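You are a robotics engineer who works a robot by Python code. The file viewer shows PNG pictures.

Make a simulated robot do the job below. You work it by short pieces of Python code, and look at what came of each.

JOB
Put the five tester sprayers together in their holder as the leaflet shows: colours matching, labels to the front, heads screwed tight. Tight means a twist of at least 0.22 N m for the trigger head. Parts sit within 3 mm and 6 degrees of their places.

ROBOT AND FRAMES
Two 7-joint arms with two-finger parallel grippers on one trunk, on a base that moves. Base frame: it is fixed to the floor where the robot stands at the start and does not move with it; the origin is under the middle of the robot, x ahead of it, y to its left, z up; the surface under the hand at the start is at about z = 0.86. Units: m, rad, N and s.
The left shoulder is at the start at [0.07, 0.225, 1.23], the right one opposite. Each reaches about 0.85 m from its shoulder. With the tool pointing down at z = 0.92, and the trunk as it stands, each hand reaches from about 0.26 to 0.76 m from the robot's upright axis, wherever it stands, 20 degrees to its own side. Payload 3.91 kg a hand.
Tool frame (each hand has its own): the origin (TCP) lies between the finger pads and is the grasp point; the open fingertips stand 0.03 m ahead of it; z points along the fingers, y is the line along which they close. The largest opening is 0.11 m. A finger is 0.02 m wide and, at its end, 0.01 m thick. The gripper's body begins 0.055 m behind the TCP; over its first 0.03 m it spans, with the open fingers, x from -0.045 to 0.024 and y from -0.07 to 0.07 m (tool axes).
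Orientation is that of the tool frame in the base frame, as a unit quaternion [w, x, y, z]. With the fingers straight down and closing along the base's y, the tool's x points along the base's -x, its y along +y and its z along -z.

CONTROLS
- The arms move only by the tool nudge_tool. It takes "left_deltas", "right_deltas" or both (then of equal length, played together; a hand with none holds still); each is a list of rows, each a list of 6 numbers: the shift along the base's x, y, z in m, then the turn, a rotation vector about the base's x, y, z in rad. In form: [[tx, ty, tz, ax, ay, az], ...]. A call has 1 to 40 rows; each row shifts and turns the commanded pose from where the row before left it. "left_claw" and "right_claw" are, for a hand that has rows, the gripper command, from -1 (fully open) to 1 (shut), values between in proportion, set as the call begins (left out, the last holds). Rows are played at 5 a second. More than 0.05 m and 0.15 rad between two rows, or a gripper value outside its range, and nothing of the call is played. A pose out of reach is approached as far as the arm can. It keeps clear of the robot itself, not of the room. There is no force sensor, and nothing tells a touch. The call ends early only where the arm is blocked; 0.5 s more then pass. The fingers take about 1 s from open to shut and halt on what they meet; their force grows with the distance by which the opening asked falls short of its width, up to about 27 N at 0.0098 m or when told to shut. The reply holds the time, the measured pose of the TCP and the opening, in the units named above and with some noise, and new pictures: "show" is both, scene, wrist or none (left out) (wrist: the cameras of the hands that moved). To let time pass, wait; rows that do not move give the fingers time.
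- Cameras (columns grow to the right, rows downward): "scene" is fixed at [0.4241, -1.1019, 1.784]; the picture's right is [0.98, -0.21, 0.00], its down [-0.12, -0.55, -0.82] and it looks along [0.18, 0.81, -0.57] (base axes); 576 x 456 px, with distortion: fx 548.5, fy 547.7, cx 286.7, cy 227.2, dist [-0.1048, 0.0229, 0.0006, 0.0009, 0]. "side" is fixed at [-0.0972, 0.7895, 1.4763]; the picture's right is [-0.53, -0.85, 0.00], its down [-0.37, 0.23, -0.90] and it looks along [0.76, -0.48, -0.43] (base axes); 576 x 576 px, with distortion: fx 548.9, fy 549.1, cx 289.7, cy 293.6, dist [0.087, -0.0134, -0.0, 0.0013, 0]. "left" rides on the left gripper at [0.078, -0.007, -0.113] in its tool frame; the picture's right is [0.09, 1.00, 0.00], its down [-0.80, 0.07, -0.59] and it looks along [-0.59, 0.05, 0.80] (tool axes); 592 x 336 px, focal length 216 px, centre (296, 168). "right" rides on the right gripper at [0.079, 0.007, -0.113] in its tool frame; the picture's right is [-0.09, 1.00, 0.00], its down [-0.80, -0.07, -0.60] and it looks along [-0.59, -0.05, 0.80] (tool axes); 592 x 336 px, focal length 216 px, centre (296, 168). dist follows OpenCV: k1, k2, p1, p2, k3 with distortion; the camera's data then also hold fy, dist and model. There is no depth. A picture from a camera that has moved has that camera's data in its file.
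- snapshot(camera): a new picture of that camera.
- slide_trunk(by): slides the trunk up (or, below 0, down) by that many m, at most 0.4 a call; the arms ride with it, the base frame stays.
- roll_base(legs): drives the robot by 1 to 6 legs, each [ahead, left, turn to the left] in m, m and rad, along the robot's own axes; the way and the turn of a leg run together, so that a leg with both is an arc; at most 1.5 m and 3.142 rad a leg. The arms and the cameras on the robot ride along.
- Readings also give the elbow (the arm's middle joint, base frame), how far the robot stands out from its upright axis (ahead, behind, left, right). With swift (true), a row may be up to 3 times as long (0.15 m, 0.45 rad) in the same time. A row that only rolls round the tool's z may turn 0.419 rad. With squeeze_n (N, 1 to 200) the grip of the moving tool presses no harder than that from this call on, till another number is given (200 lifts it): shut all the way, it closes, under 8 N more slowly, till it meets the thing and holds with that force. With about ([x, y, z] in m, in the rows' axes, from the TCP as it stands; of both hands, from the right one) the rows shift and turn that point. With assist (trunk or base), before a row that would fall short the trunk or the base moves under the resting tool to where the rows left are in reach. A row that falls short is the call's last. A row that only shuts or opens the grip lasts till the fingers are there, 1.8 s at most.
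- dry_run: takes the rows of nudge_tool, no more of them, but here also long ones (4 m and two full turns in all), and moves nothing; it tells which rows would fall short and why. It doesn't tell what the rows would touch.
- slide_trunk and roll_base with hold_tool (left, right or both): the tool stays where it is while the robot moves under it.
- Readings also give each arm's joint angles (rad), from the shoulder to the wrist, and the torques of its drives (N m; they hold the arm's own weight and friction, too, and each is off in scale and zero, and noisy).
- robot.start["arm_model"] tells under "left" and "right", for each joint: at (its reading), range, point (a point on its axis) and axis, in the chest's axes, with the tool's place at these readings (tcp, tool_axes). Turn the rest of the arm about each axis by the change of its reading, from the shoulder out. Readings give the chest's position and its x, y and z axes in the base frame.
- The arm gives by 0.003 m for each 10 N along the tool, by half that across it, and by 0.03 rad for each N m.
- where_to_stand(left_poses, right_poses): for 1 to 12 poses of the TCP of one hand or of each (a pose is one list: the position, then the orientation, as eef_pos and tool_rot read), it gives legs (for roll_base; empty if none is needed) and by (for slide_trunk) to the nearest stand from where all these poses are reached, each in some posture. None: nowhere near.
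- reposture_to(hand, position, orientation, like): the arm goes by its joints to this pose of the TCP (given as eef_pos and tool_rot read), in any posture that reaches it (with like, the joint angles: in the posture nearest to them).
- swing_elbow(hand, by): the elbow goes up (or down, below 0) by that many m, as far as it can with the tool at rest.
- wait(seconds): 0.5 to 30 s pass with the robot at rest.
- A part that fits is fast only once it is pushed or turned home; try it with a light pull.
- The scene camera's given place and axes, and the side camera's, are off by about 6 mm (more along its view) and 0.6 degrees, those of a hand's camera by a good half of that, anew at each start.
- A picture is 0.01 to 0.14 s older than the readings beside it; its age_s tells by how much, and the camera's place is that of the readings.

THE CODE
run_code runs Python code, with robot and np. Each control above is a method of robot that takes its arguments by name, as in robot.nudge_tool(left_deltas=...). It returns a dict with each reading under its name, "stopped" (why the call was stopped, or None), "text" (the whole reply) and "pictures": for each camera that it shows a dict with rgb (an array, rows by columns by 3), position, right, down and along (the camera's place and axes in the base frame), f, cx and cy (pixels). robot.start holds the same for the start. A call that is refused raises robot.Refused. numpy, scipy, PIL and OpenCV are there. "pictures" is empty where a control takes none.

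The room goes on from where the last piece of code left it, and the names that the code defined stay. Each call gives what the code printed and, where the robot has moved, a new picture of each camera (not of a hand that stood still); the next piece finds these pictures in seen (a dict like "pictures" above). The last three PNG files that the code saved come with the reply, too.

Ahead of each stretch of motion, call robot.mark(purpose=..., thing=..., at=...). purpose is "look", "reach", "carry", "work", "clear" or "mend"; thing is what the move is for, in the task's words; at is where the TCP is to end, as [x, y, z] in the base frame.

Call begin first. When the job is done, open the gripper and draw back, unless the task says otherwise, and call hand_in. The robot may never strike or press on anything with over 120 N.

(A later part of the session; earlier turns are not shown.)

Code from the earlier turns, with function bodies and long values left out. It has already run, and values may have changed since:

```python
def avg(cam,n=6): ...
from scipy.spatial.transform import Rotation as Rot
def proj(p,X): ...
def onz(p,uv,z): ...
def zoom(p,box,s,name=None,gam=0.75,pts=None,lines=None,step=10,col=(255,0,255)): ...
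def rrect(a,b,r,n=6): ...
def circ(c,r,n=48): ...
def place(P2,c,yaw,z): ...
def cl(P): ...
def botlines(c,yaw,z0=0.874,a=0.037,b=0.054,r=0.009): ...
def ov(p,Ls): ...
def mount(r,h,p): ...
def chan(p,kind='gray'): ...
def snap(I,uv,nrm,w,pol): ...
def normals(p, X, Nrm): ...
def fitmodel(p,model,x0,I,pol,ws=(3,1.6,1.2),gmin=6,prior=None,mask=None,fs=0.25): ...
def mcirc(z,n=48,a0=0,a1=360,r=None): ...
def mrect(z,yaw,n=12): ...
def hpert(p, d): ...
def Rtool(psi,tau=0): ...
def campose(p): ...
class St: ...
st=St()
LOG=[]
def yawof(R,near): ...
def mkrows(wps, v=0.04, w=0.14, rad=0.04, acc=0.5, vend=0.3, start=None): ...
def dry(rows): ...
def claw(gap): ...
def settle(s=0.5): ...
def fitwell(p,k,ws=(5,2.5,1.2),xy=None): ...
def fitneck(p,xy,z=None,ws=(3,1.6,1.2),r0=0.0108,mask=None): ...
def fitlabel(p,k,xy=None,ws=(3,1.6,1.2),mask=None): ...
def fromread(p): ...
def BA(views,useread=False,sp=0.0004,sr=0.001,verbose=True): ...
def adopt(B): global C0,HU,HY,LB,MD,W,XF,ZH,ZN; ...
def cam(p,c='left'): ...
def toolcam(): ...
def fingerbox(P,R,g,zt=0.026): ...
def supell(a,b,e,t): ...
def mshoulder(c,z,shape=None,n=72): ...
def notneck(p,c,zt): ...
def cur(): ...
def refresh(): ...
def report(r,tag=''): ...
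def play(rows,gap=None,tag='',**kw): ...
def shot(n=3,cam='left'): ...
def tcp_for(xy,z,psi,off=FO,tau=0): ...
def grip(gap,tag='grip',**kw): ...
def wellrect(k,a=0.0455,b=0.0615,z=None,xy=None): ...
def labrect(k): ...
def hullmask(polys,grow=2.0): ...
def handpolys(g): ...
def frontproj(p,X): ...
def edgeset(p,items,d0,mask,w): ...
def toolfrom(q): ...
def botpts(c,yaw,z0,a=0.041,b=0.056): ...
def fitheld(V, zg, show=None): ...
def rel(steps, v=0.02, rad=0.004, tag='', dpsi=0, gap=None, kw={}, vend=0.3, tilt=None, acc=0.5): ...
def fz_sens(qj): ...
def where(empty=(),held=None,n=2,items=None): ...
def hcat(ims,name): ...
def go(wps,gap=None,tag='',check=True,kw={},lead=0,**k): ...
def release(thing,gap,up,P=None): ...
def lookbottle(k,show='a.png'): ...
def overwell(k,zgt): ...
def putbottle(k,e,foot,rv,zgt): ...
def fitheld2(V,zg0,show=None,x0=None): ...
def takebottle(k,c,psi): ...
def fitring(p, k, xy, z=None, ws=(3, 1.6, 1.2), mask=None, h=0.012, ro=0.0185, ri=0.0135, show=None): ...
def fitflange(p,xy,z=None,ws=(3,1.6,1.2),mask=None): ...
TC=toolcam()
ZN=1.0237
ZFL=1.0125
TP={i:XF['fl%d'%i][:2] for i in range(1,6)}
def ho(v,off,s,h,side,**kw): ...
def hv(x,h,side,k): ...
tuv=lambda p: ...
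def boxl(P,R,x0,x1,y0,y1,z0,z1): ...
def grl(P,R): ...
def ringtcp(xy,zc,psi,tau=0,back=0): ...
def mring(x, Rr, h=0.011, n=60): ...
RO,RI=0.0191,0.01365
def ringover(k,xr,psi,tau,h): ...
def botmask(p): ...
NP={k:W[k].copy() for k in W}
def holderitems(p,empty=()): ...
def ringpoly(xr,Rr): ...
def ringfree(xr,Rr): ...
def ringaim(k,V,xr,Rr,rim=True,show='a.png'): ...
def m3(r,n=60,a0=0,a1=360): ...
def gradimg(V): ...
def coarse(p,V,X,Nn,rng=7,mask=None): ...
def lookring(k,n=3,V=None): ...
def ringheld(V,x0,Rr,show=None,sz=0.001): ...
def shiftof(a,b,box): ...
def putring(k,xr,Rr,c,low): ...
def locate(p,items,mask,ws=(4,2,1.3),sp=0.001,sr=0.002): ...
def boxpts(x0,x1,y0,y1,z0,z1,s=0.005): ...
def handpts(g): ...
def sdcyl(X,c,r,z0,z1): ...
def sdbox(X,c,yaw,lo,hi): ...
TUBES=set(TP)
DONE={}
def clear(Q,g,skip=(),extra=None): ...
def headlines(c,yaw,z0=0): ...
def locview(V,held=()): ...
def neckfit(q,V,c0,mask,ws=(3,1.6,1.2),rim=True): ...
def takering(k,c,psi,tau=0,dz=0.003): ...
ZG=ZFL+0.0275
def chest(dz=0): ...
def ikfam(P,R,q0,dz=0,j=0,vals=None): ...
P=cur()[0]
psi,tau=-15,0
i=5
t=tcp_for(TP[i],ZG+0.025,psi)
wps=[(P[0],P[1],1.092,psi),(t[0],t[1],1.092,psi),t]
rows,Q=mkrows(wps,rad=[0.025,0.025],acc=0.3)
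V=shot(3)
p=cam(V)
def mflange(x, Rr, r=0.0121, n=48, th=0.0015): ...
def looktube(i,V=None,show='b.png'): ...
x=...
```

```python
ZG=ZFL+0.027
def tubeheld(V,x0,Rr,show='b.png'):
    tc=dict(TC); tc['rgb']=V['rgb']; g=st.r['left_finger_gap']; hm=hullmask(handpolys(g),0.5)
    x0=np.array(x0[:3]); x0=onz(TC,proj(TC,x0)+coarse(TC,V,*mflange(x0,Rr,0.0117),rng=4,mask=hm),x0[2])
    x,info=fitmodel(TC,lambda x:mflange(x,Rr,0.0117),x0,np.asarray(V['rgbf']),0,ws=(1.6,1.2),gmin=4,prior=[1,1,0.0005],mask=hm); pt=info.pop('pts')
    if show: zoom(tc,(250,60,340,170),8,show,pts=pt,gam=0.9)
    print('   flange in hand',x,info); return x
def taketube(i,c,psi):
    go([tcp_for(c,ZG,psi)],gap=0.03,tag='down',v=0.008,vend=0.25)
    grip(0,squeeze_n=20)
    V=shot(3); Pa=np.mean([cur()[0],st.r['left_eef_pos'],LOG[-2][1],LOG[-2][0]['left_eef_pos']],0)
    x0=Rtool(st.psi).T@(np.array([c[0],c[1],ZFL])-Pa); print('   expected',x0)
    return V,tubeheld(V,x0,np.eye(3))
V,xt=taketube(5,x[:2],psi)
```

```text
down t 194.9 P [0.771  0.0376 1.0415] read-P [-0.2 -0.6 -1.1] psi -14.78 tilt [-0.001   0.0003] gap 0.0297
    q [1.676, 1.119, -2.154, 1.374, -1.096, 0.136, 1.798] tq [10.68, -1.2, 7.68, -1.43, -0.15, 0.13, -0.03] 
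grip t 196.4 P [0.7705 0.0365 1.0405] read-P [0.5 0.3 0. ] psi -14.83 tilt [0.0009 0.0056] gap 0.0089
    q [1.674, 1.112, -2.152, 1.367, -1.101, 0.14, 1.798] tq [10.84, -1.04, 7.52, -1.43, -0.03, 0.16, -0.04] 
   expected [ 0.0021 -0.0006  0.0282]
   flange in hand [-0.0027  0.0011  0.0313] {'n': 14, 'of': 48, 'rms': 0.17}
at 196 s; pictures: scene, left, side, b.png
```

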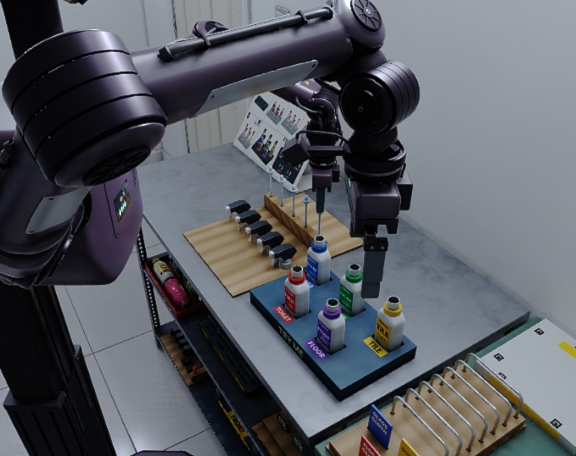

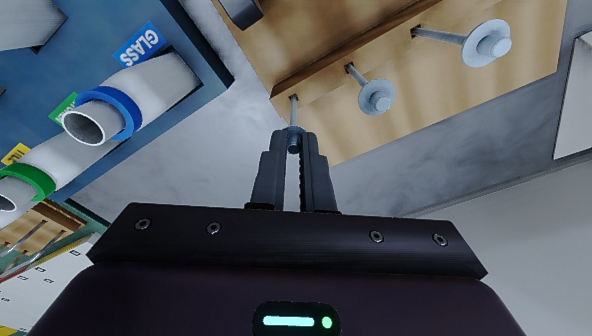

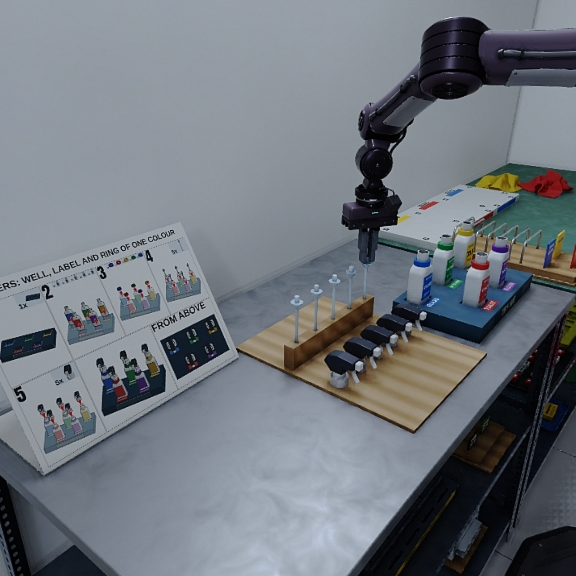

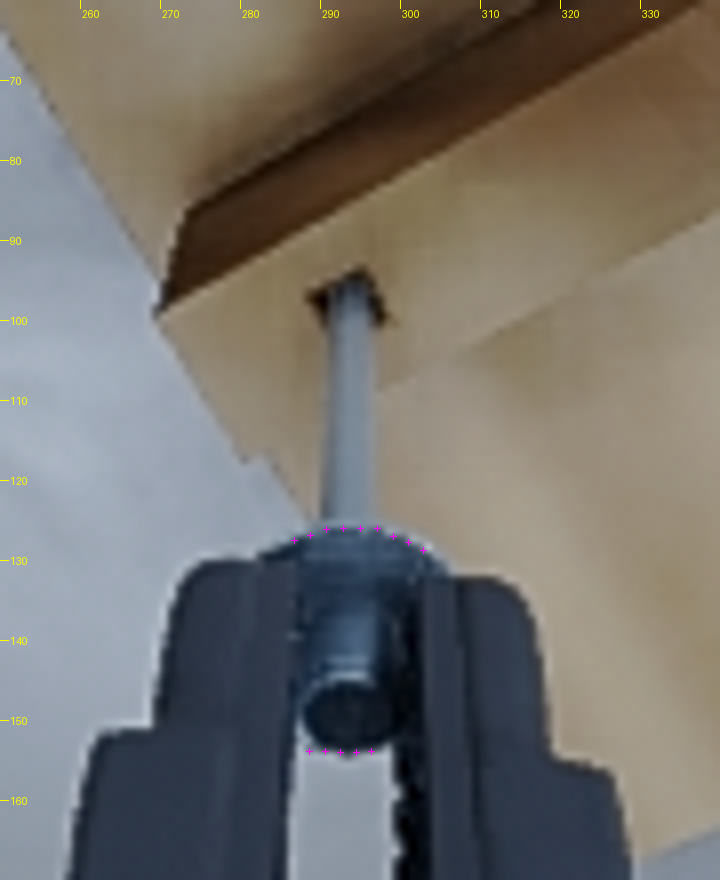

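```python
def tubeheld(V,x0,show='b.png'):
    tc=dict(TC); tc['rgb']=V['rgb']; g=st.r['left_finger_gap']; hm0=hullmask(handpolys(g),0.5); v0=proj(TC,np.array(x0[:3]))[1]
    hm=lambda uv:hm0(uv)&(uv[:,1]<v0-3); I3=np.eye(3)
    x0=np.array(x0[:3]); x0=onz(TC,proj(TC,x0)+coarse(TC,V,*mflange(x0,I3,0.0117,n=120),rng=3,mask=hm),x0[2])
    x,info=fitmodel(TC,lambda x:mflange(x,I3,0.0117,n=120),x0,np.asarray(V['rgbf']),0,ws=(1.6,1.2),gmin=4,prior=[1,1,0.00001],mask=hm); pt=info.pop('pts')
    if show: zoom(tc,(250,60,340,170),8,show,pts=pt,gam=0.9)
    print('   flange in hand',x,info); return x
xt=tubeheld(V,[0.0021,0.0007,0.0282])
TUBES.discard(5) if isinstance(TUBES,set) else TUBES.remove(5)
TL=0.1405
tubepts=lambda xt:np.array([np.array(xt[:3])+[0,0,s] for s in np.linspace(0,TL,15)])
k='yellow'; P=cur()[0]; w=tcp_for(NP[k],ZN+TL+0.015,psi,xt)
wps=[(P[0],P[1],1.16,psi),(0.79,-0.06,1.22,psi),(w[0],w[1],1.22,psi),w]
rows,Q=mkrows(wps,rad=[0.04,0.05,0.012],acc=0.2,v=0.035); print(np.round(w,4),len(rows),dry(rows),clear(Q,0.009,extra=tubepts(xt)));print(np.round(Q[:9],4))
```

```text
flange in hand [-0.0012  0.001   0.0282] {'n': 22, 'of': 120, 'rms': 0.2}
[  0.8218  -0.3394   1.2074 -15.       0.    ] 19 None {'rack': np.float64(-9.5), 'yellow': np.float64(15.0)}
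[[  0.7705   0.0365   1.0405 -14.8346   0.    ]
 [  0.7705   0.0365   1.0457 -14.8419   0.    ]
 [  0.7705   0.0365   1.0577 -14.8584   0.    ]
 [  0.7705   0.0365   1.0762 -14.8841   0.    ]
 [  0.7705   0.0365   1.1013 -14.9188   0.    ]
 [  0.7707   0.0355   1.1331 -14.9619   0.    ]
 [  0.7733   0.0229   1.1631 -14.9927   0.    ]
 [  0.7783  -0.002    1.184  -15.       0.    ]
 [  0.7839  -0.03     1.2007 -15.       0.    ]]
at 196 s; pictures: scene, side, b.png
```

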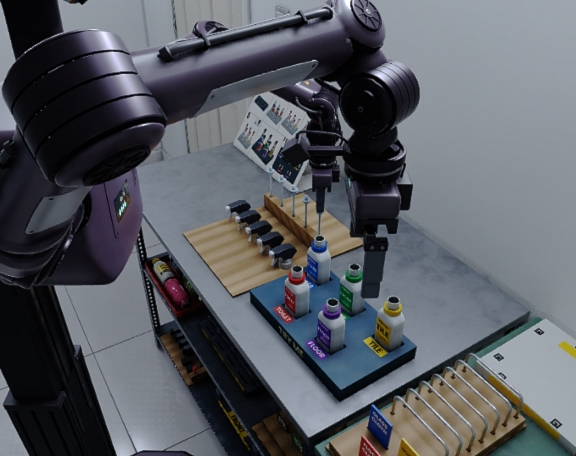

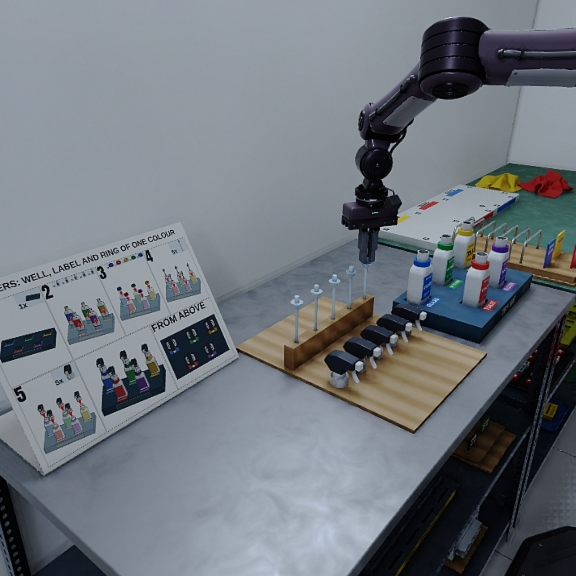

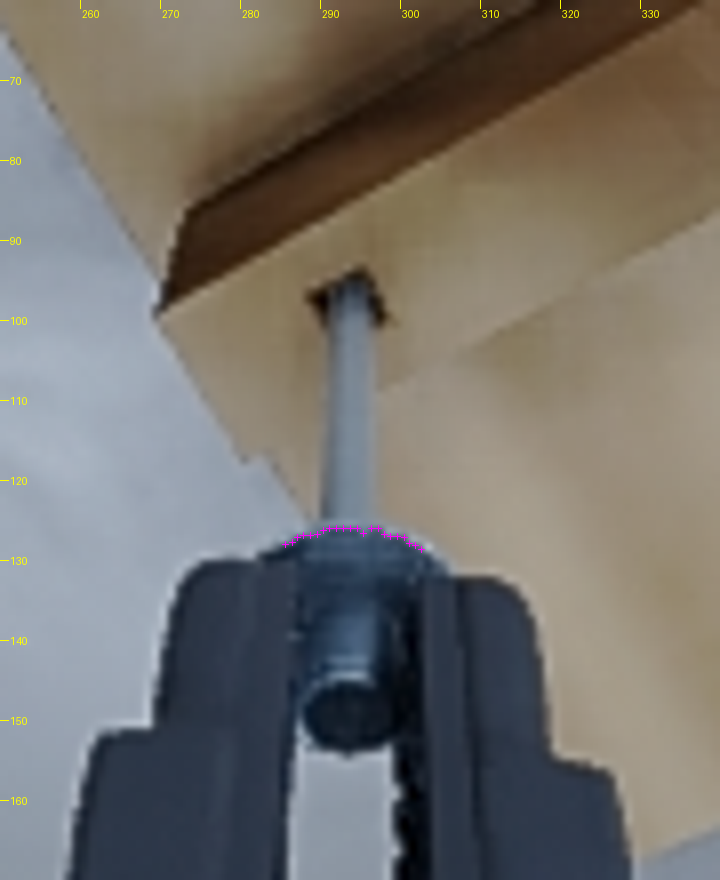

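```python
xt=np.array([0.0,0.001,0.027]); w=tcp_for(NP[k],ZN+TL+0.015,psi,xt); wps[-2]=(w[0],w[1],1.22,psi); wps[-1]=w
robot.mark(purpose='carry',thing='dip tube',at=[float(v) for v in tcp_for(NP[k],ZN+0.0015,psi,xt)[:3]])
go(wps,rad=[0.04,0.05,0.012],acc=0.2,v=0.035,tag='carry'); settle(0.5)
V=shot(3); p=cam(V); S=avg('side',4); C=avg('scene',4); ps=cam(S,'side'); pc=cam(C,'scene')
Pt,Rt=cur(); tip=Pt+Rt@(xt+[0,0,TL]); fl=Pt+Rt@xt
L=lambda q:[proj(q,np.array([fl,tip])),proj(q,cl(circ([*NP[k],ZN],0.011)))]
zoom(p,(250,50,340,170),8,'a.png',pts=proj(p,tip),lines=L(p)[1:],gam=0.9)
u=proj(ps,tip); a=zoom(ps,(u[0]-30,u[1]-75,u[0]+30,u[1]+25),9,pts=proj(ps,np.array([fl,tip])),lines=L(ps)[1:])
u=proj(pc,tip); b_=zoom(pc,(u[0]-30,u[1]-75,u[0]+30,u[1]+25),9,pts=proj(pc,np.array([fl,tip])),lines=L(pc)[1:])
hcat([a,b_]).save('b.png')
```

```text
carry t 200.9 P [ 0.8215 -0.3419  1.2057] read-P [ 0.9 -0.7 -0.6] psi -15.18 tilt [ 0.0018 -0.0061] gap 0.0089
    q [1.915, 0.168, -2.128, 1.077, -1.286, 0.518, 2.407] tq [16.17, 0.94, 6.63, -3.07, 0.04, -0.07, 0.03] 
wait t 201.4 P [ 0.8222 -0.3439  1.2062] read-P [ 1.5 -0.8 -1.6] psi -15.22 tilt [ 0.0036 -0.0105] gap 0.0089
    q [1.915, 0.164, -2.128, 1.073, -1.288, 0.52, 2.407] tq [16.04, 0.72, 6.26, -3.11, -0.11, 0.0, 0.06] 
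Traceback (most recent call last):
  File "code93", line 10, in <module>
    hcat([a,b_]).save('b.png')
    ~~~~^^^^^^^^
TypeError: hcat() missing 1 required positional argument: 'name'
at 201 s; pictures: scene, left, side, a.png
```

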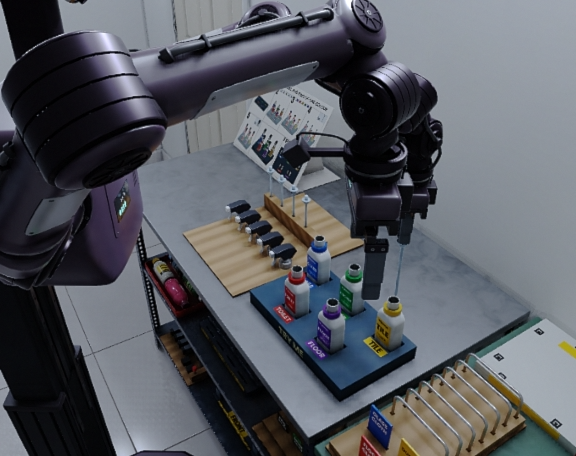

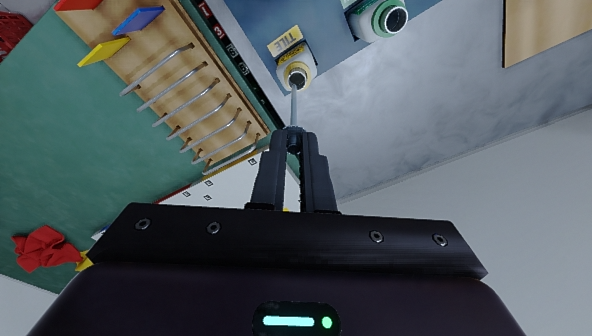

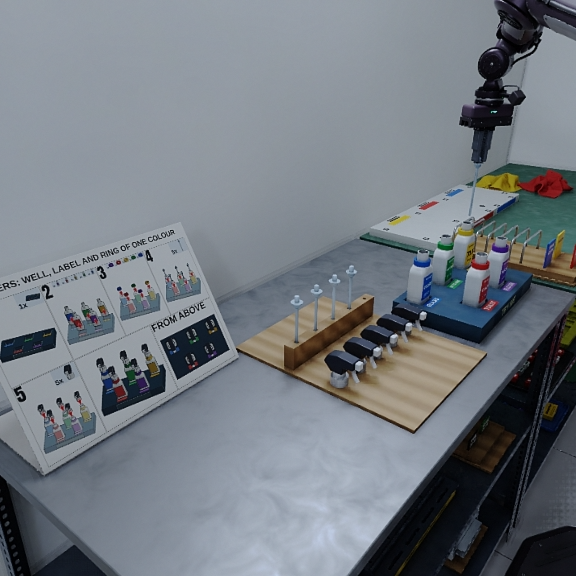

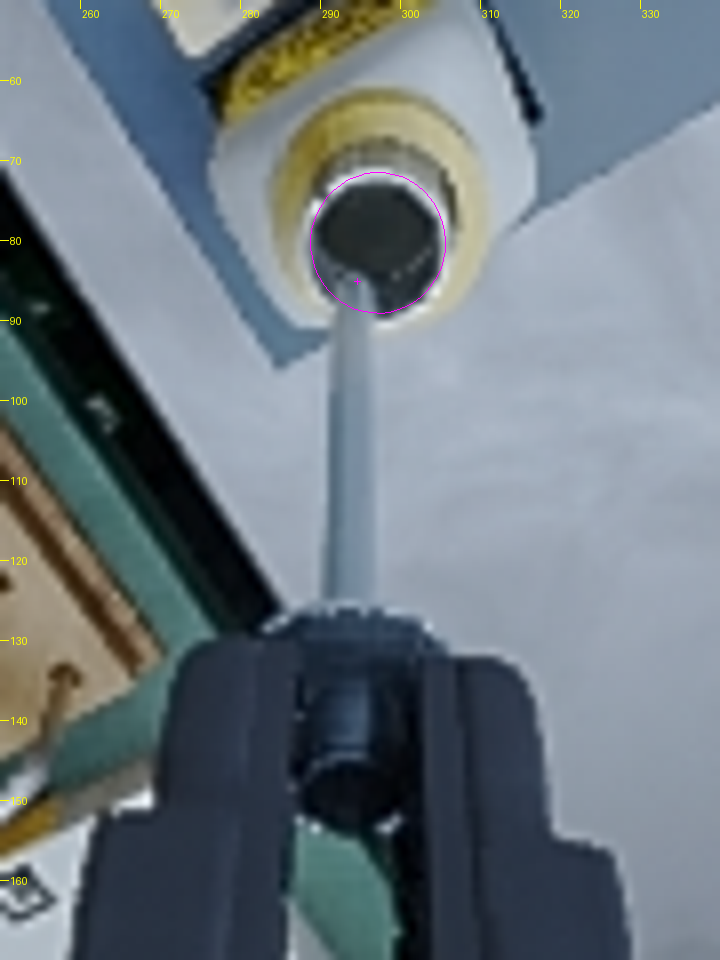

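```python
hcat([a,b_],'b.png'); print(tip,fl,NP[k], proj(p,tip))
q,info,pts=locate(p,holderitems(V),hullmask(handpolys(0.009)+botmask(p))); Pt,Rt=toolfrom(q); print(Pt,info,np.round(Rot.from_matrix(Rt@Rtool(st.psi,st.tau).T).as_rotvec(),4))
```

```text
[ 0.8242 -0.3424  1.0387] [ 0.8227 -0.3429  1.1792] [ 0.8233 -0.3387] [294.6386  85.2379]
[ 0.8215 -0.3435  1.2059] {'n': 124, 'of': 124, 'rms': 0.16, 'd': array([ 0.2, -0.6, -0.2,  1. ,  0.5, -0.5])} [ 0.0038 -0.0095  0.0007]
at 201 s; pictures: b.png
```

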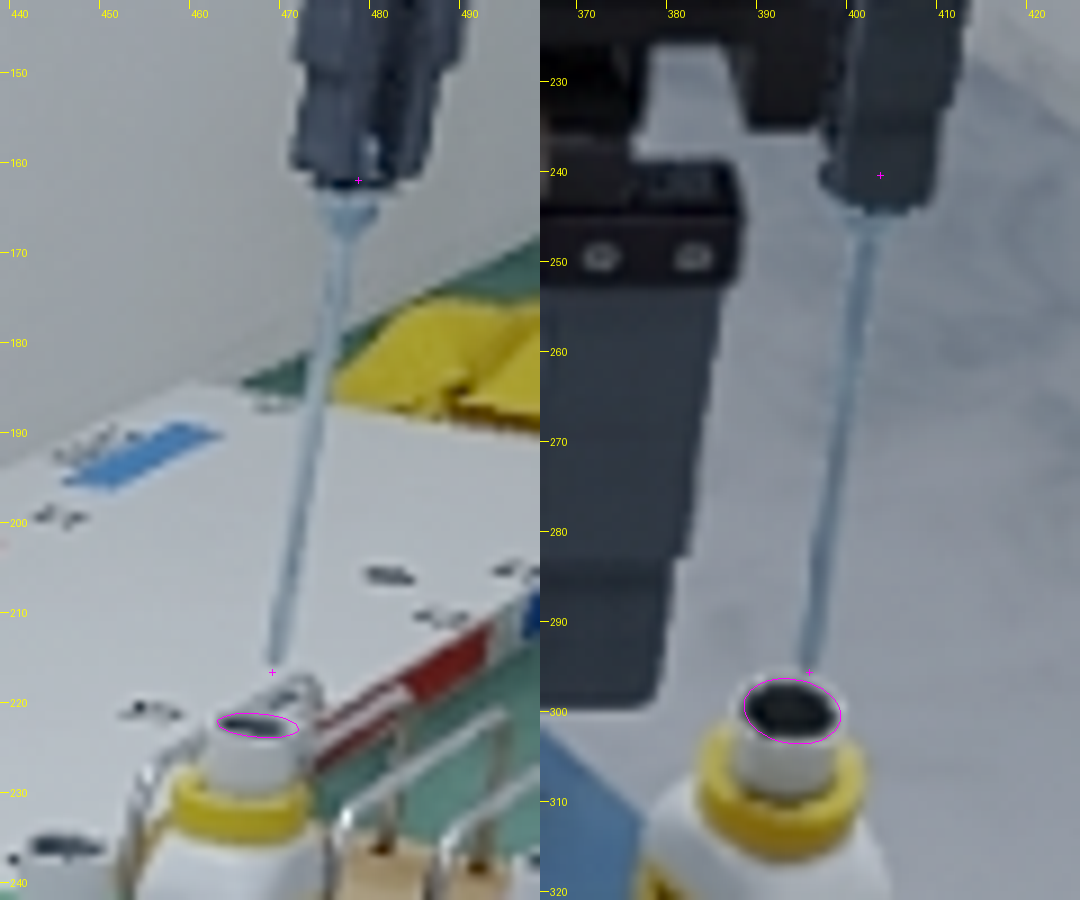

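```python
def flangeaim(k,V,xt,show='a.png',rim=True):
    p=cam(V); hp=handpolys(st.r['left_finger_gap'])
    tp=[proj(TC,np.vstack([circ([0,0,0],0.012),circ([0,0,0.002],0.012)])+xt[:3]),proj(TC,np.vstack([circ([0,0,0],0.008),circ([0,0,0.012],0.008)])+xt[:3])]
    sh=[proj(TC,np.vstack([circ([0,0,0],0.004),circ([0,0,max(0.005,min(TL,cur()[0][2]-xt[2]-ZN))],0.004)])+xt[:3])]
    q,info,pts=locate(p,holderitems(V),hullmask(hp+tp+sh+botmask(p))); Pt,Rt=toolfrom(q)
    tilt=Rot.from_matrix(Rt@Rtool(st.psi,st.tau).T).as_rotvec()
    fl=Pt+Rt@xt[:3]; tip=Pt+Rt@(xt[:3]+[0,0,TL])
    print('   located',Pt,np.round(tilt,4),info,'\n   flange',fl,'to neck mm',(NP[k]-fl[:2])*1000,'tip to neck',(NP[k]-tip[:2])*1000,'flange height',round((fl[2]-ZN)*1000,1))
    if show: zoom(q,(245,60,345,170),8,show,lines=[proj(q,cl(circ([*NP[k],ZN],0.0125))),proj(q,cl(circ([*NP[k],ZN-0.019],RO)))],pts=proj(q,tip) if tip[2]>ZN else None,gam=0.9)
    return fl,tip,tilt
fl,tip,tilt=flangeaim(k,V,xt,None)
e=NP[k]-(fl[:2]+tip[:2])/2; h=fl[2]-ZN-0.016
rel([(e[0],e[1],-0.008),(e[0],e[1],-h)],v=0.02,rad=0.006,acc=0.2,vend=0.2,tag='feed',tilt=-0.5*tilt[:2])
V=shot(3); fl,tip,tilt=flangeaim(k,V,xt)
```

```text
located [ 0.8215 -0.3435  1.2059] [ 0.0038 -0.0095  0.0007] {'n': 124, 'of': 124, 'rms': 0.16, 'd': array([ 0.2, -0.6, -0.2,  1. ,  0.5, -0.5])} 
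   flange [ 0.822  -0.3424  1.1789] to neck mm [1.2438 3.7682] tip to neck [-0.0885  3.2299] flange height 155.2
feed t 204.7 P [ 0.8233 -0.335   1.0684] read-P [ 0.3 -0.8 -1.1] psi -15.15 tilt [ 0.0032 -0.0002] gap 0.0089
    q [1.651, 0.141, -2.18, 0.972, -1.103, 0.387, 2.416] tq [16.89, 0.62, 5.82, -2.37, -0.08, 0.07, -0.02] 
   located [ 0.8221 -0.3352  1.0677] [ 0.0032  0.0009 -0.0013] {'n': 114, 'of': 114, 'rms': 0.17, 'd': array([-0.3, -1.2, -0.2,  1. , -1. ,  0.9])} 
   flange [ 0.8223 -0.3341  1.0407] to neck mm [ 0.9544 -4.5702] tip to neck [ 1.0756 -5.0133] flange height 17.0
at 205 s; pictures: scene, left, side, a.png
```

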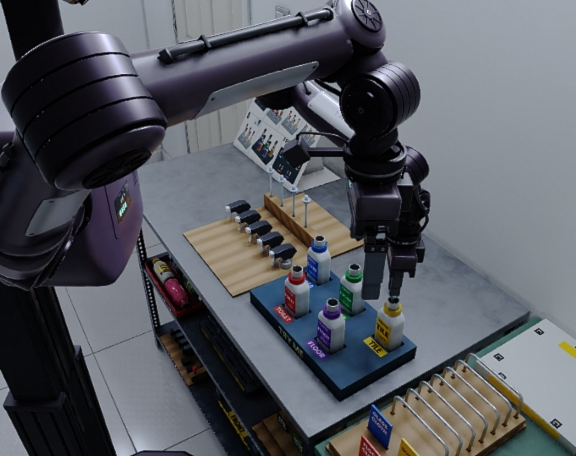

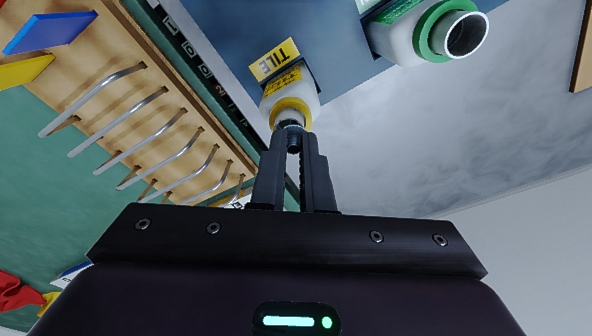

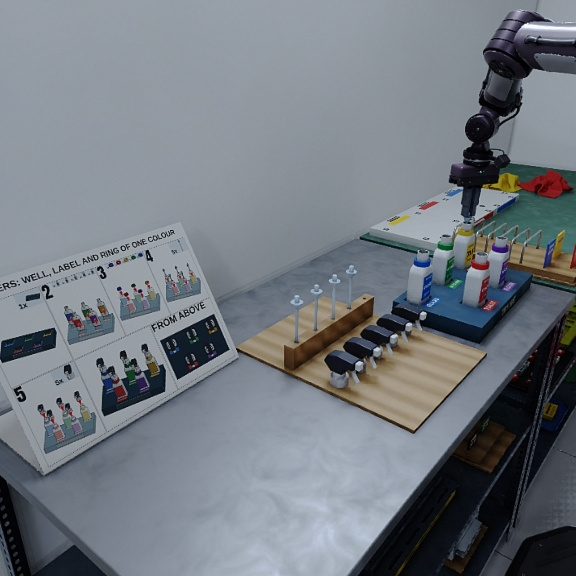

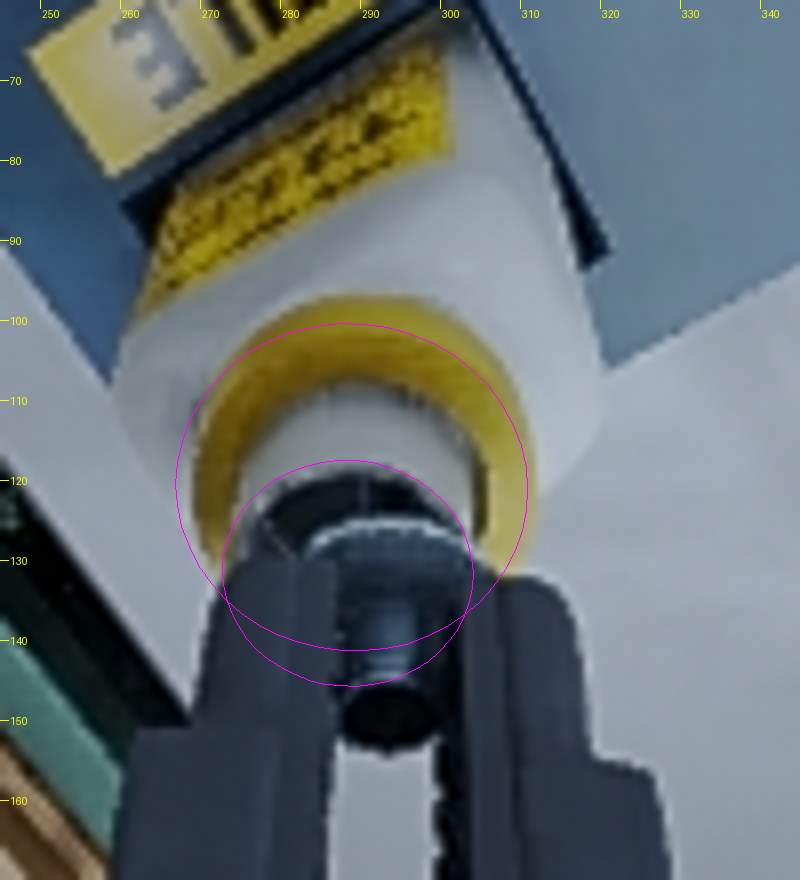

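```python
x2=tubeheld(V,xt,None)
e=(NP[k]-fl[:2])*0.85; h=fl[2]-ZN-0.006
rel([(e[0],e[1],-0.002),(e[0],e[1],-h)],v=0.004,rad=0.002,tag='centre')
V=shot(3); fl,tip,tilt=flangeaim(k,V,xt); x2=tubeheld(V,xt,None)
```

```text
flange in hand [0.0004 0.0005 0.027 ] {'n': 23, 'of': 120, 'rms': 0.18}
centre t 206.3 P [ 0.8236 -0.3386  1.0566] read-P [ 0.3 -1.1 -0.6] psi -15.19 tilt [0.0038 0.0005] gap 0.0089
    q [1.621, 0.117, -2.187, 0.929, -1.091, 0.387, 2.409] tq [16.12, -0.05, 5.6, -2.98, -0.04, 0.04, 0.03] 
   located [ 0.823  -0.3391  1.0558] [ 0.0033  0.0009 -0.0008] {'n': 110, 'of': 110, 'rms': 0.16, 'd': array([-0.4, -0.9,  0.3,  0.3, -0.9,  0.3])} 
   flange [ 0.8233 -0.338   1.0288] to neck mm [ 0.0095 -0.6652] tip to neck [ 0.1309 -1.1334] flange height 5.1
   flange in hand [0.0021 0.0005 0.027 ] {'n': 35, 'of': 120, 'rms': 0.22}
at 206 s; pictures: scene, left, side, a.png
```

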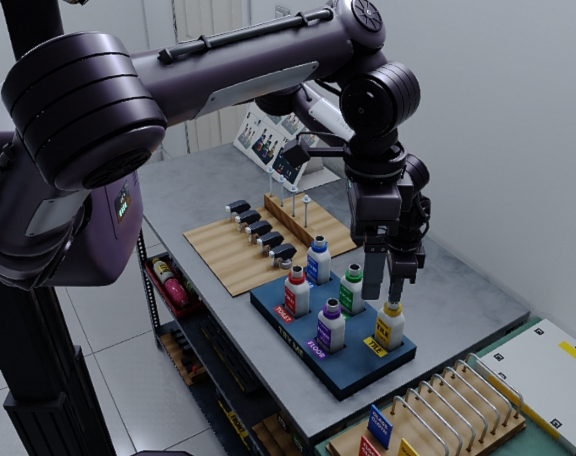

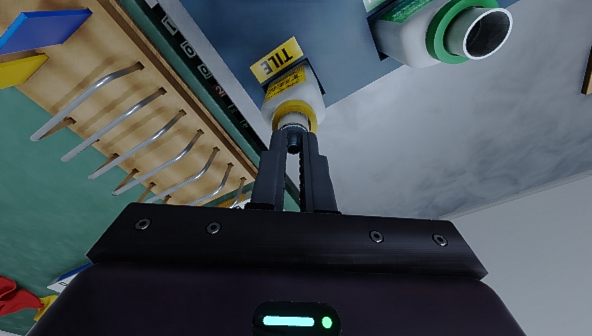

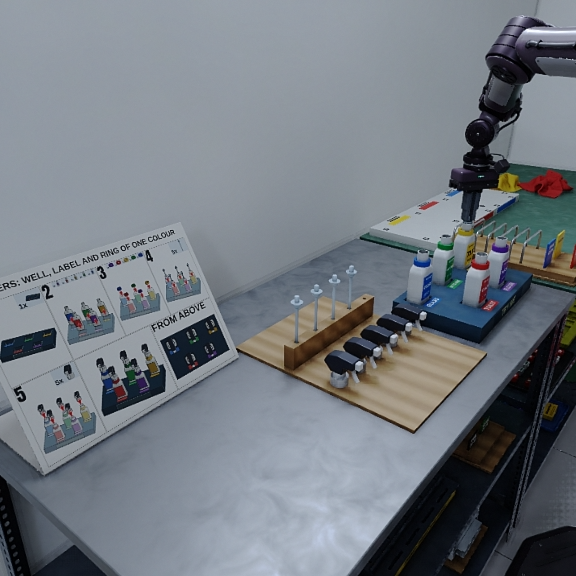

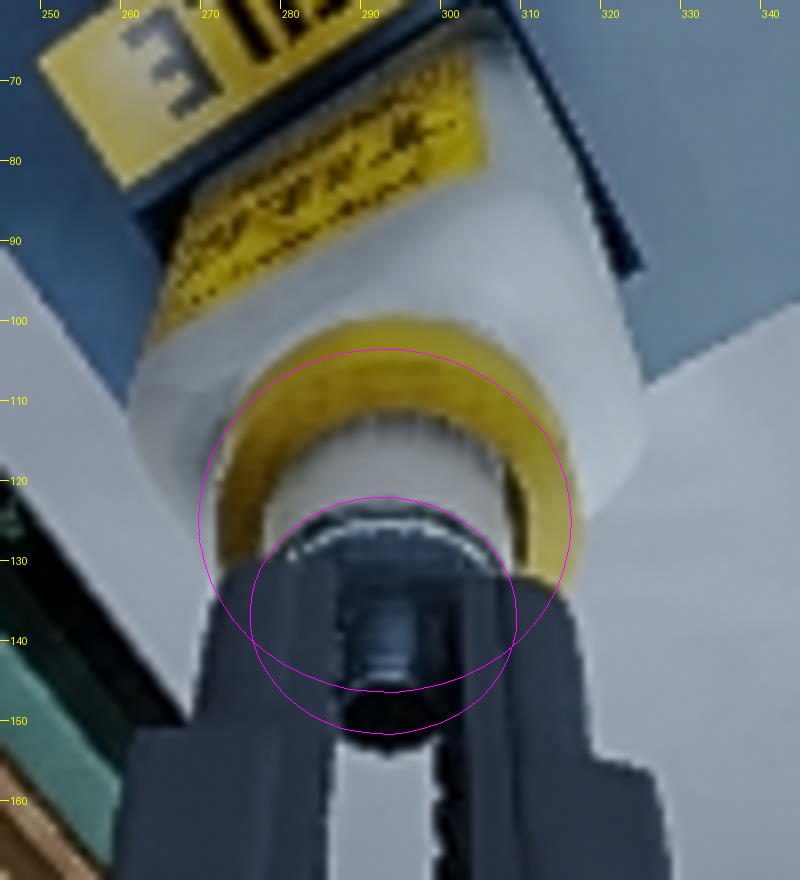

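```python
robot.mark(purpose='work',thing='dip tube',at=[float(v) for v in tcp_for(NP[k],ZN+0.001,psi,xt)[:3]])
e=(NP[k]-fl[:2])*0.5; h=fl[2]-ZN+0.0005
rel([(e[0],e[1],-h)],v=0.003,tag='home')
V=shot(3); fl,tip,tilt=flangeaim(k,V,xt)
S=avg('side',4); C=avg('scene',4); ps=cam(S,'side'); pc=cam(C,'scene')
def fixedzoom(X,name='b.png',w=22,s=12,lines=None,up=0):
    ims=[]
    for c_ in('side','scene'):
        p_=cam(avg(c_,4),c_); u=proj(p_,np.array(X)); ims.append(zoom(p_,(u[0]-w,u[1]-w-up,u[0]+w,u[1]+w),s,lines=[proj(p_,L_) for L_ in lines] if lines else None))
    hcat(ims,name)
fixedzoom([*NP[k],ZN])
```

```text
home t 207.2 P [ 0.8233 -0.3415  1.0539] read-P [ 0.6  0.7 -0.2] psi -15.29 tilt [ 0.0034 -0.0011] gap 0.0089
    q [1.613, 0.11, -2.189, 0.916, -1.087, 0.387, 2.407] tq [13.93, 0.57, 4.83, -2.08, 0.01, -0.03, 0.07] 
   located [ 0.8229 -0.3401  1.0532] [ 0.0043 -0.0008  0.0004] {'n': 111, 'of': 111, 'rms': 0.17, 'd': array([ 1.2, -0.9,  0.2,  0.4,  0.9,  0.2])} 
   flange [ 0.8232 -0.3391  1.0262] to neck mm [0.0874 0.3917] tip to neck [-0.0231 -0.2083] flange height 2.5
at 207 s; pictures: scene, side, a.png, b.png
```

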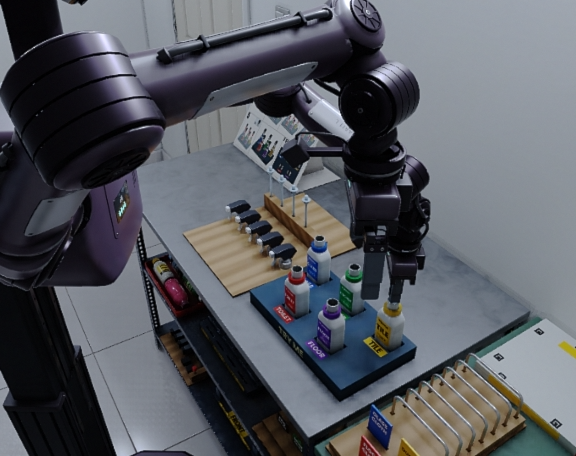

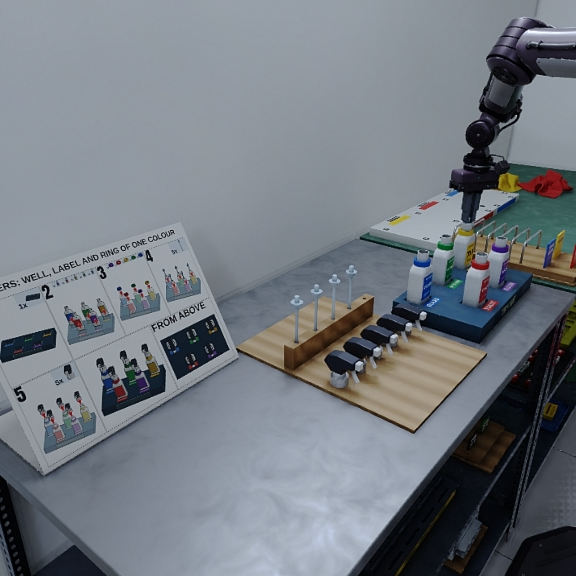

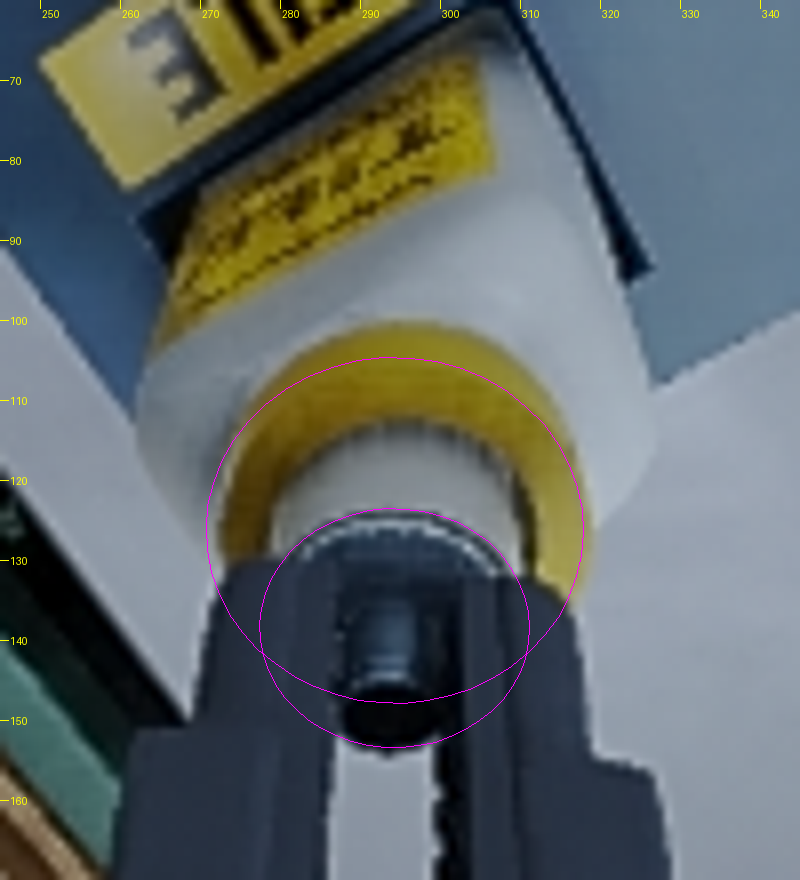

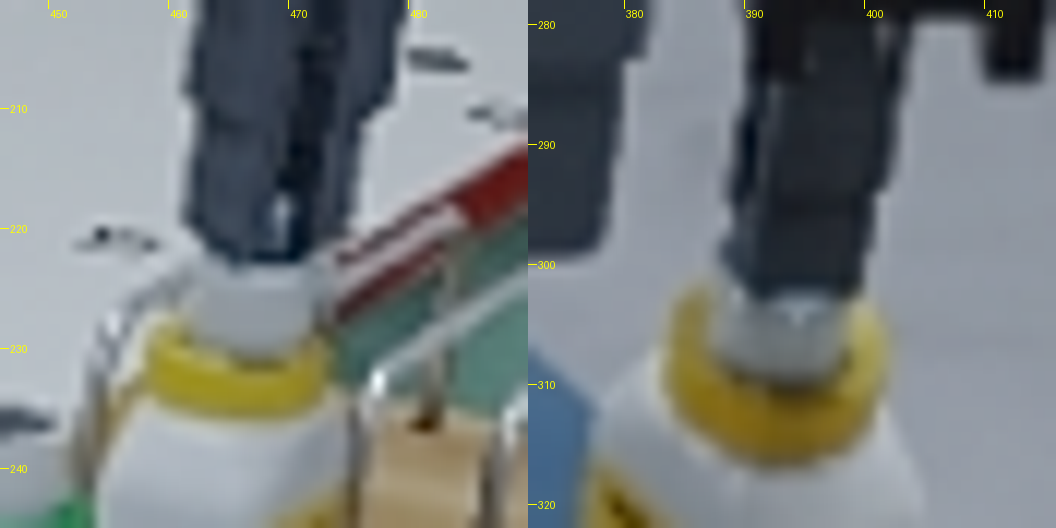

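```python
release('dip tube',0.03,1.092)
V=shot(3); fl,tip,tilt=flangeaim(k,V,xt); zoom(V,(255,90,335,170),10,'b.png',gam=0.9)
```

```text
open t 208.2 P [ 0.823  -0.3404  1.0509] read-P [ 0.2  0.1 -0.3] psi -15.25 tilt [-0.0002 -0.0011] gap 0.03
    q [1.609, 0.117, -2.183, 0.927, -1.082, 0.379, 2.41] tq [16.67, 0.42, 5.58, -2.76, -0.07, 0.08, 0.03] 
   located [ 0.8221 -0.3399  1.0504] [-0.     -0.0004 -0.0001] {'n': 109, 'of': 109, 'rms': 0.17, 'd': array([ 0.4, -0.9, -0.2,  0.7, -0. ,  0.1])} 
   flange [ 0.8224 -0.3389  1.0234] to neck mm [0.8485 0.2176] tip to neck [0.7893 0.2193] flange height -0.3
at 208 s; pictures: scene, left, side, a.png, b.png
```

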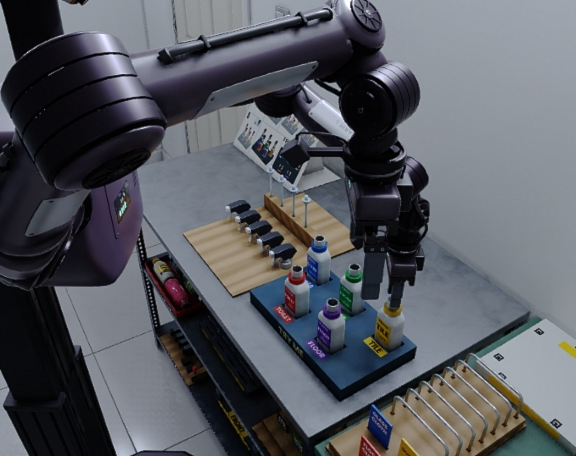

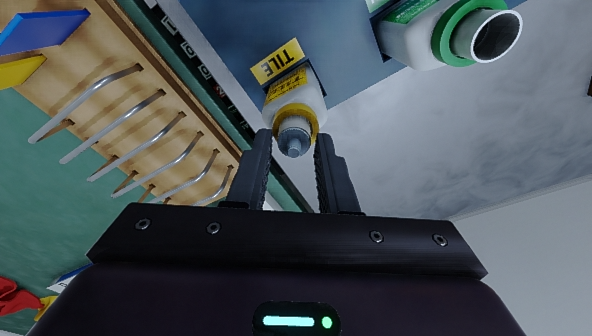

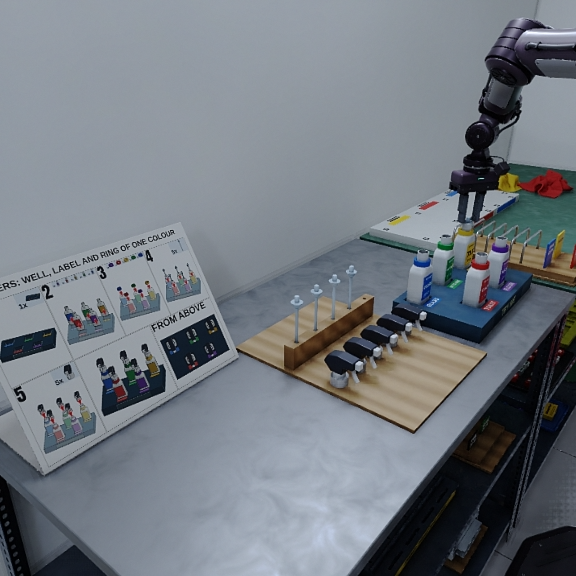

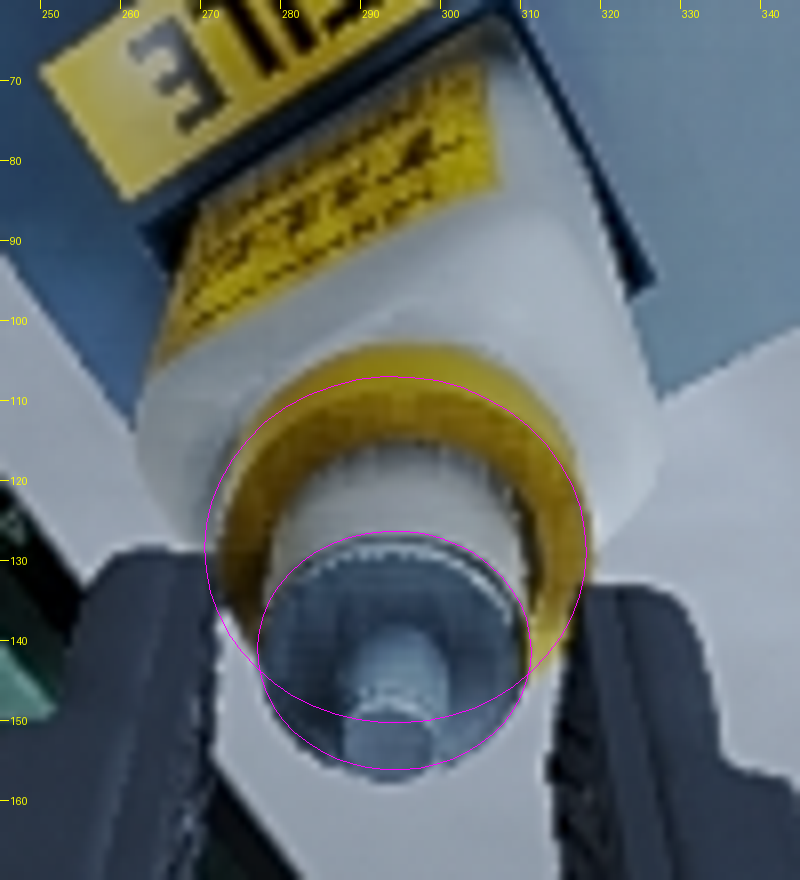

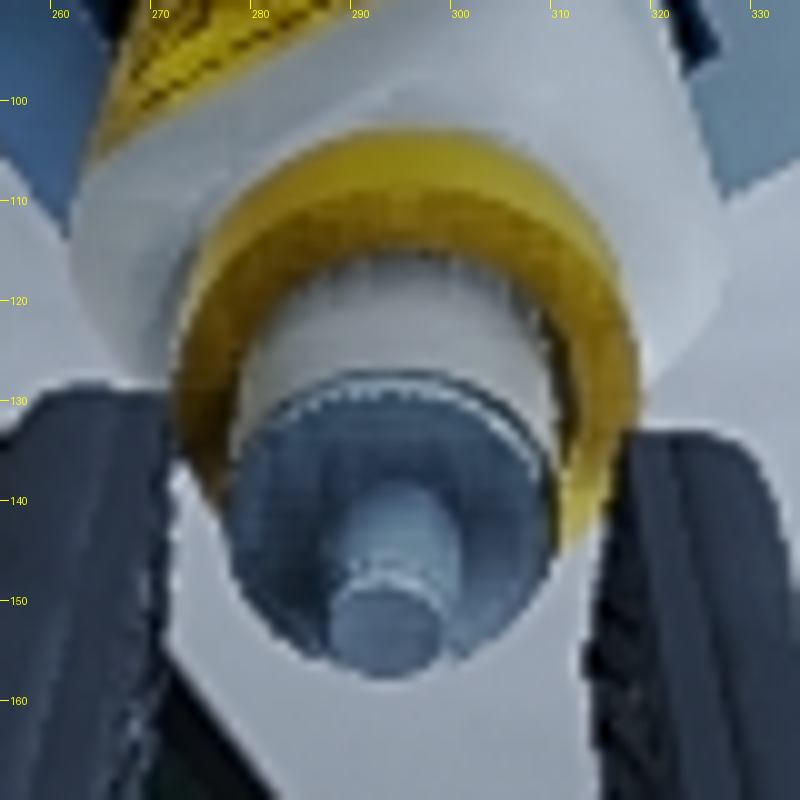

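```python
DONE['yellow']=(0,ZN+0.014)
def fetchtube(i,k,via,psi=-15,zc=1.22):
    P=cur()[0]; t=tcp_for(TP[i],ZG+0.025,psi)
    robot.mark(purpose='reach',thing='dip tube',at=[float(v) for v in tcp_for(TP[i],ZG,psi)[:3]])
    wps=[(P[0],P[1],1.098,st.psi),(t[0],t[1],1.095,psi),t]
    rows,Q=mkrows(wps,rad=[0.025,0.025],acc=0.3); print(clear(Q,0.03))
    go(wps,rad=[0.025,0.025],acc=0.3,tag='to tube'); settle(0.5)
    V,x=looktube(i)
    if np.linalg.norm(x[:2]-TP[i])>0.004: raise RuntimeError('tube off')
    V,xt=taketube(i,x[:2],psi)
    if not 0.007<st.r['left_finger_gap']<0.011: raise RuntimeError('grip')
    TUBES.discard(i) if isinstance(TUBES,set) else TUBES.remove(i)
    return V,xt
def taketube(i,c,psi):
    go([tcp_for(c,ZG,psi)],gap=0.03 if st.r['left_finger_gap']>0.034 else None,tag='down',v=0.008,vend=0.25)
    grip(0,squeeze_n=20)
    V=shot(3); Pa=np.mean([cur()[0],st.r['left_eef_pos'],LOG[-2][1],LOG[-2][0]['left_eef_pos']],0)
    x0=Rtool(st.psi).T@(np.array([c[0],c[1],ZFL])-Pa); print('   expected',x0)
    x=tubeheld(V,[x0[0],0.001,x0[2]])
    return V,np.array([(x[0]+x0[0])/2,0.0008,x0[2]])
def tubepath(k,xt,via,psi=-15,zc=1.22,z1=1.16):
    P=cur()[0]; w=tcp_for(NP[k],ZN+TL+0.013,psi,xt)
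    wps=[(P[0],P[1],z1,psi)]+[(*v_,psi) for v_ in via]+[(w[0],w[1],zc,psi),w]
    rad=[z1-1.118]+[0.05]*len(via)+[0.012]
    rows,Q=mkrows(wps,rad=rad,acc=0.2,v=0.035); d=dry(rows); cc=clear(Q[4:],0.009,extra=tubepts(xt)); print(len(rows),d,cc)
    return wps,rad,(d is None and min(list(cc.values())+[99])>9)
def carrytube(k,xt,wps,rad):
    robot.mark(purpose='carry',thing='dip tube',at=[float(v) for v in tcp_for(NP[k],ZN+0.0015,wps[-1][3],xt)[:3]])
    go(wps,rad=rad,acc=0.2,v=0.035,tag='carry'); settle(0.5)
    V=shot(3); return flangeaim(k,V,xt)
k='purple'; V,xt=fetchtube(4,k,None)
wps,rad,ok=tubepath(k,xt,[(0.715,-0.02,1.22)])
if ok: fl,tip,tilt=carrytube(k,xt,wps,rad)
```

```text
{'yellow': np.float64(0.3), 'T4': np.float64(18.4)}
to tube t 211.9 P [0.7478 0.0987 1.0626] read-P [ 0.5 -1.6 -1.1] psi -14.78 tilt [-0.0014  0.0031] gap 0.03
    q [1.81, 1.262, -2.244, 1.388, -1.143, 0.15, 1.658] tq [9.32, -3.0, 8.01, -1.65, -0.04, 0.15, 0.03] 
wait t 212.4 P [0.7479 0.0973 1.0628] read-P [ 0.6  0.1 -0.8] psi -14.63 tilt [-0.0045  0.0027] gap 0.03
    q [1.81, 1.26, -2.243, 1.388, -1.145, 0.15, 1.662] tq [9.19, -2.95, 7.61, -1.57, -0.03, 0.12, -0.02] 
tube 4 [0.7495 0.0966 1.0125 0.0118] vs map [ 0.5632 -0.1422] {'n': 46, 'of': 48, 'rms': 0.29}
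down t 214.5 P [0.75   0.0952 1.0398] read-P [ 0.1 -0.8  0.3] psi -15.10 tilt [ 0.002  -0.0048] gap 0.03
    q [1.707, 1.241, -2.185, 1.363, -1.096, 0.133, 1.66] tq [10.03, -1.08, 7.7, -1.13, -0.15, -0.06, 0.03] 
grip t 216.8 P [0.7513 0.095  1.0384] read-P [-0.7 -1.   2.4] psi -15.17 tilt [ 0.0029 -0.0025] gap 0.009
    q [1.703, 1.237, -2.183, 1.36, -1.096, 0.133, 1.66] tq [9.81, -1.05, 7.45, -0.99, 0.0, -0.11, -0.01] 
   expected [0.0014 0.0016 0.0273]
   flange in hand [0.0009 0.0009 0.0273] {'n': 29, 'of': 120, 'rms': 0.25}
20 None {'rack': np.float64(8.6), 'purple': np.float64(13.0)}
at 217 s; pictures: scene, left, side, b.png
```

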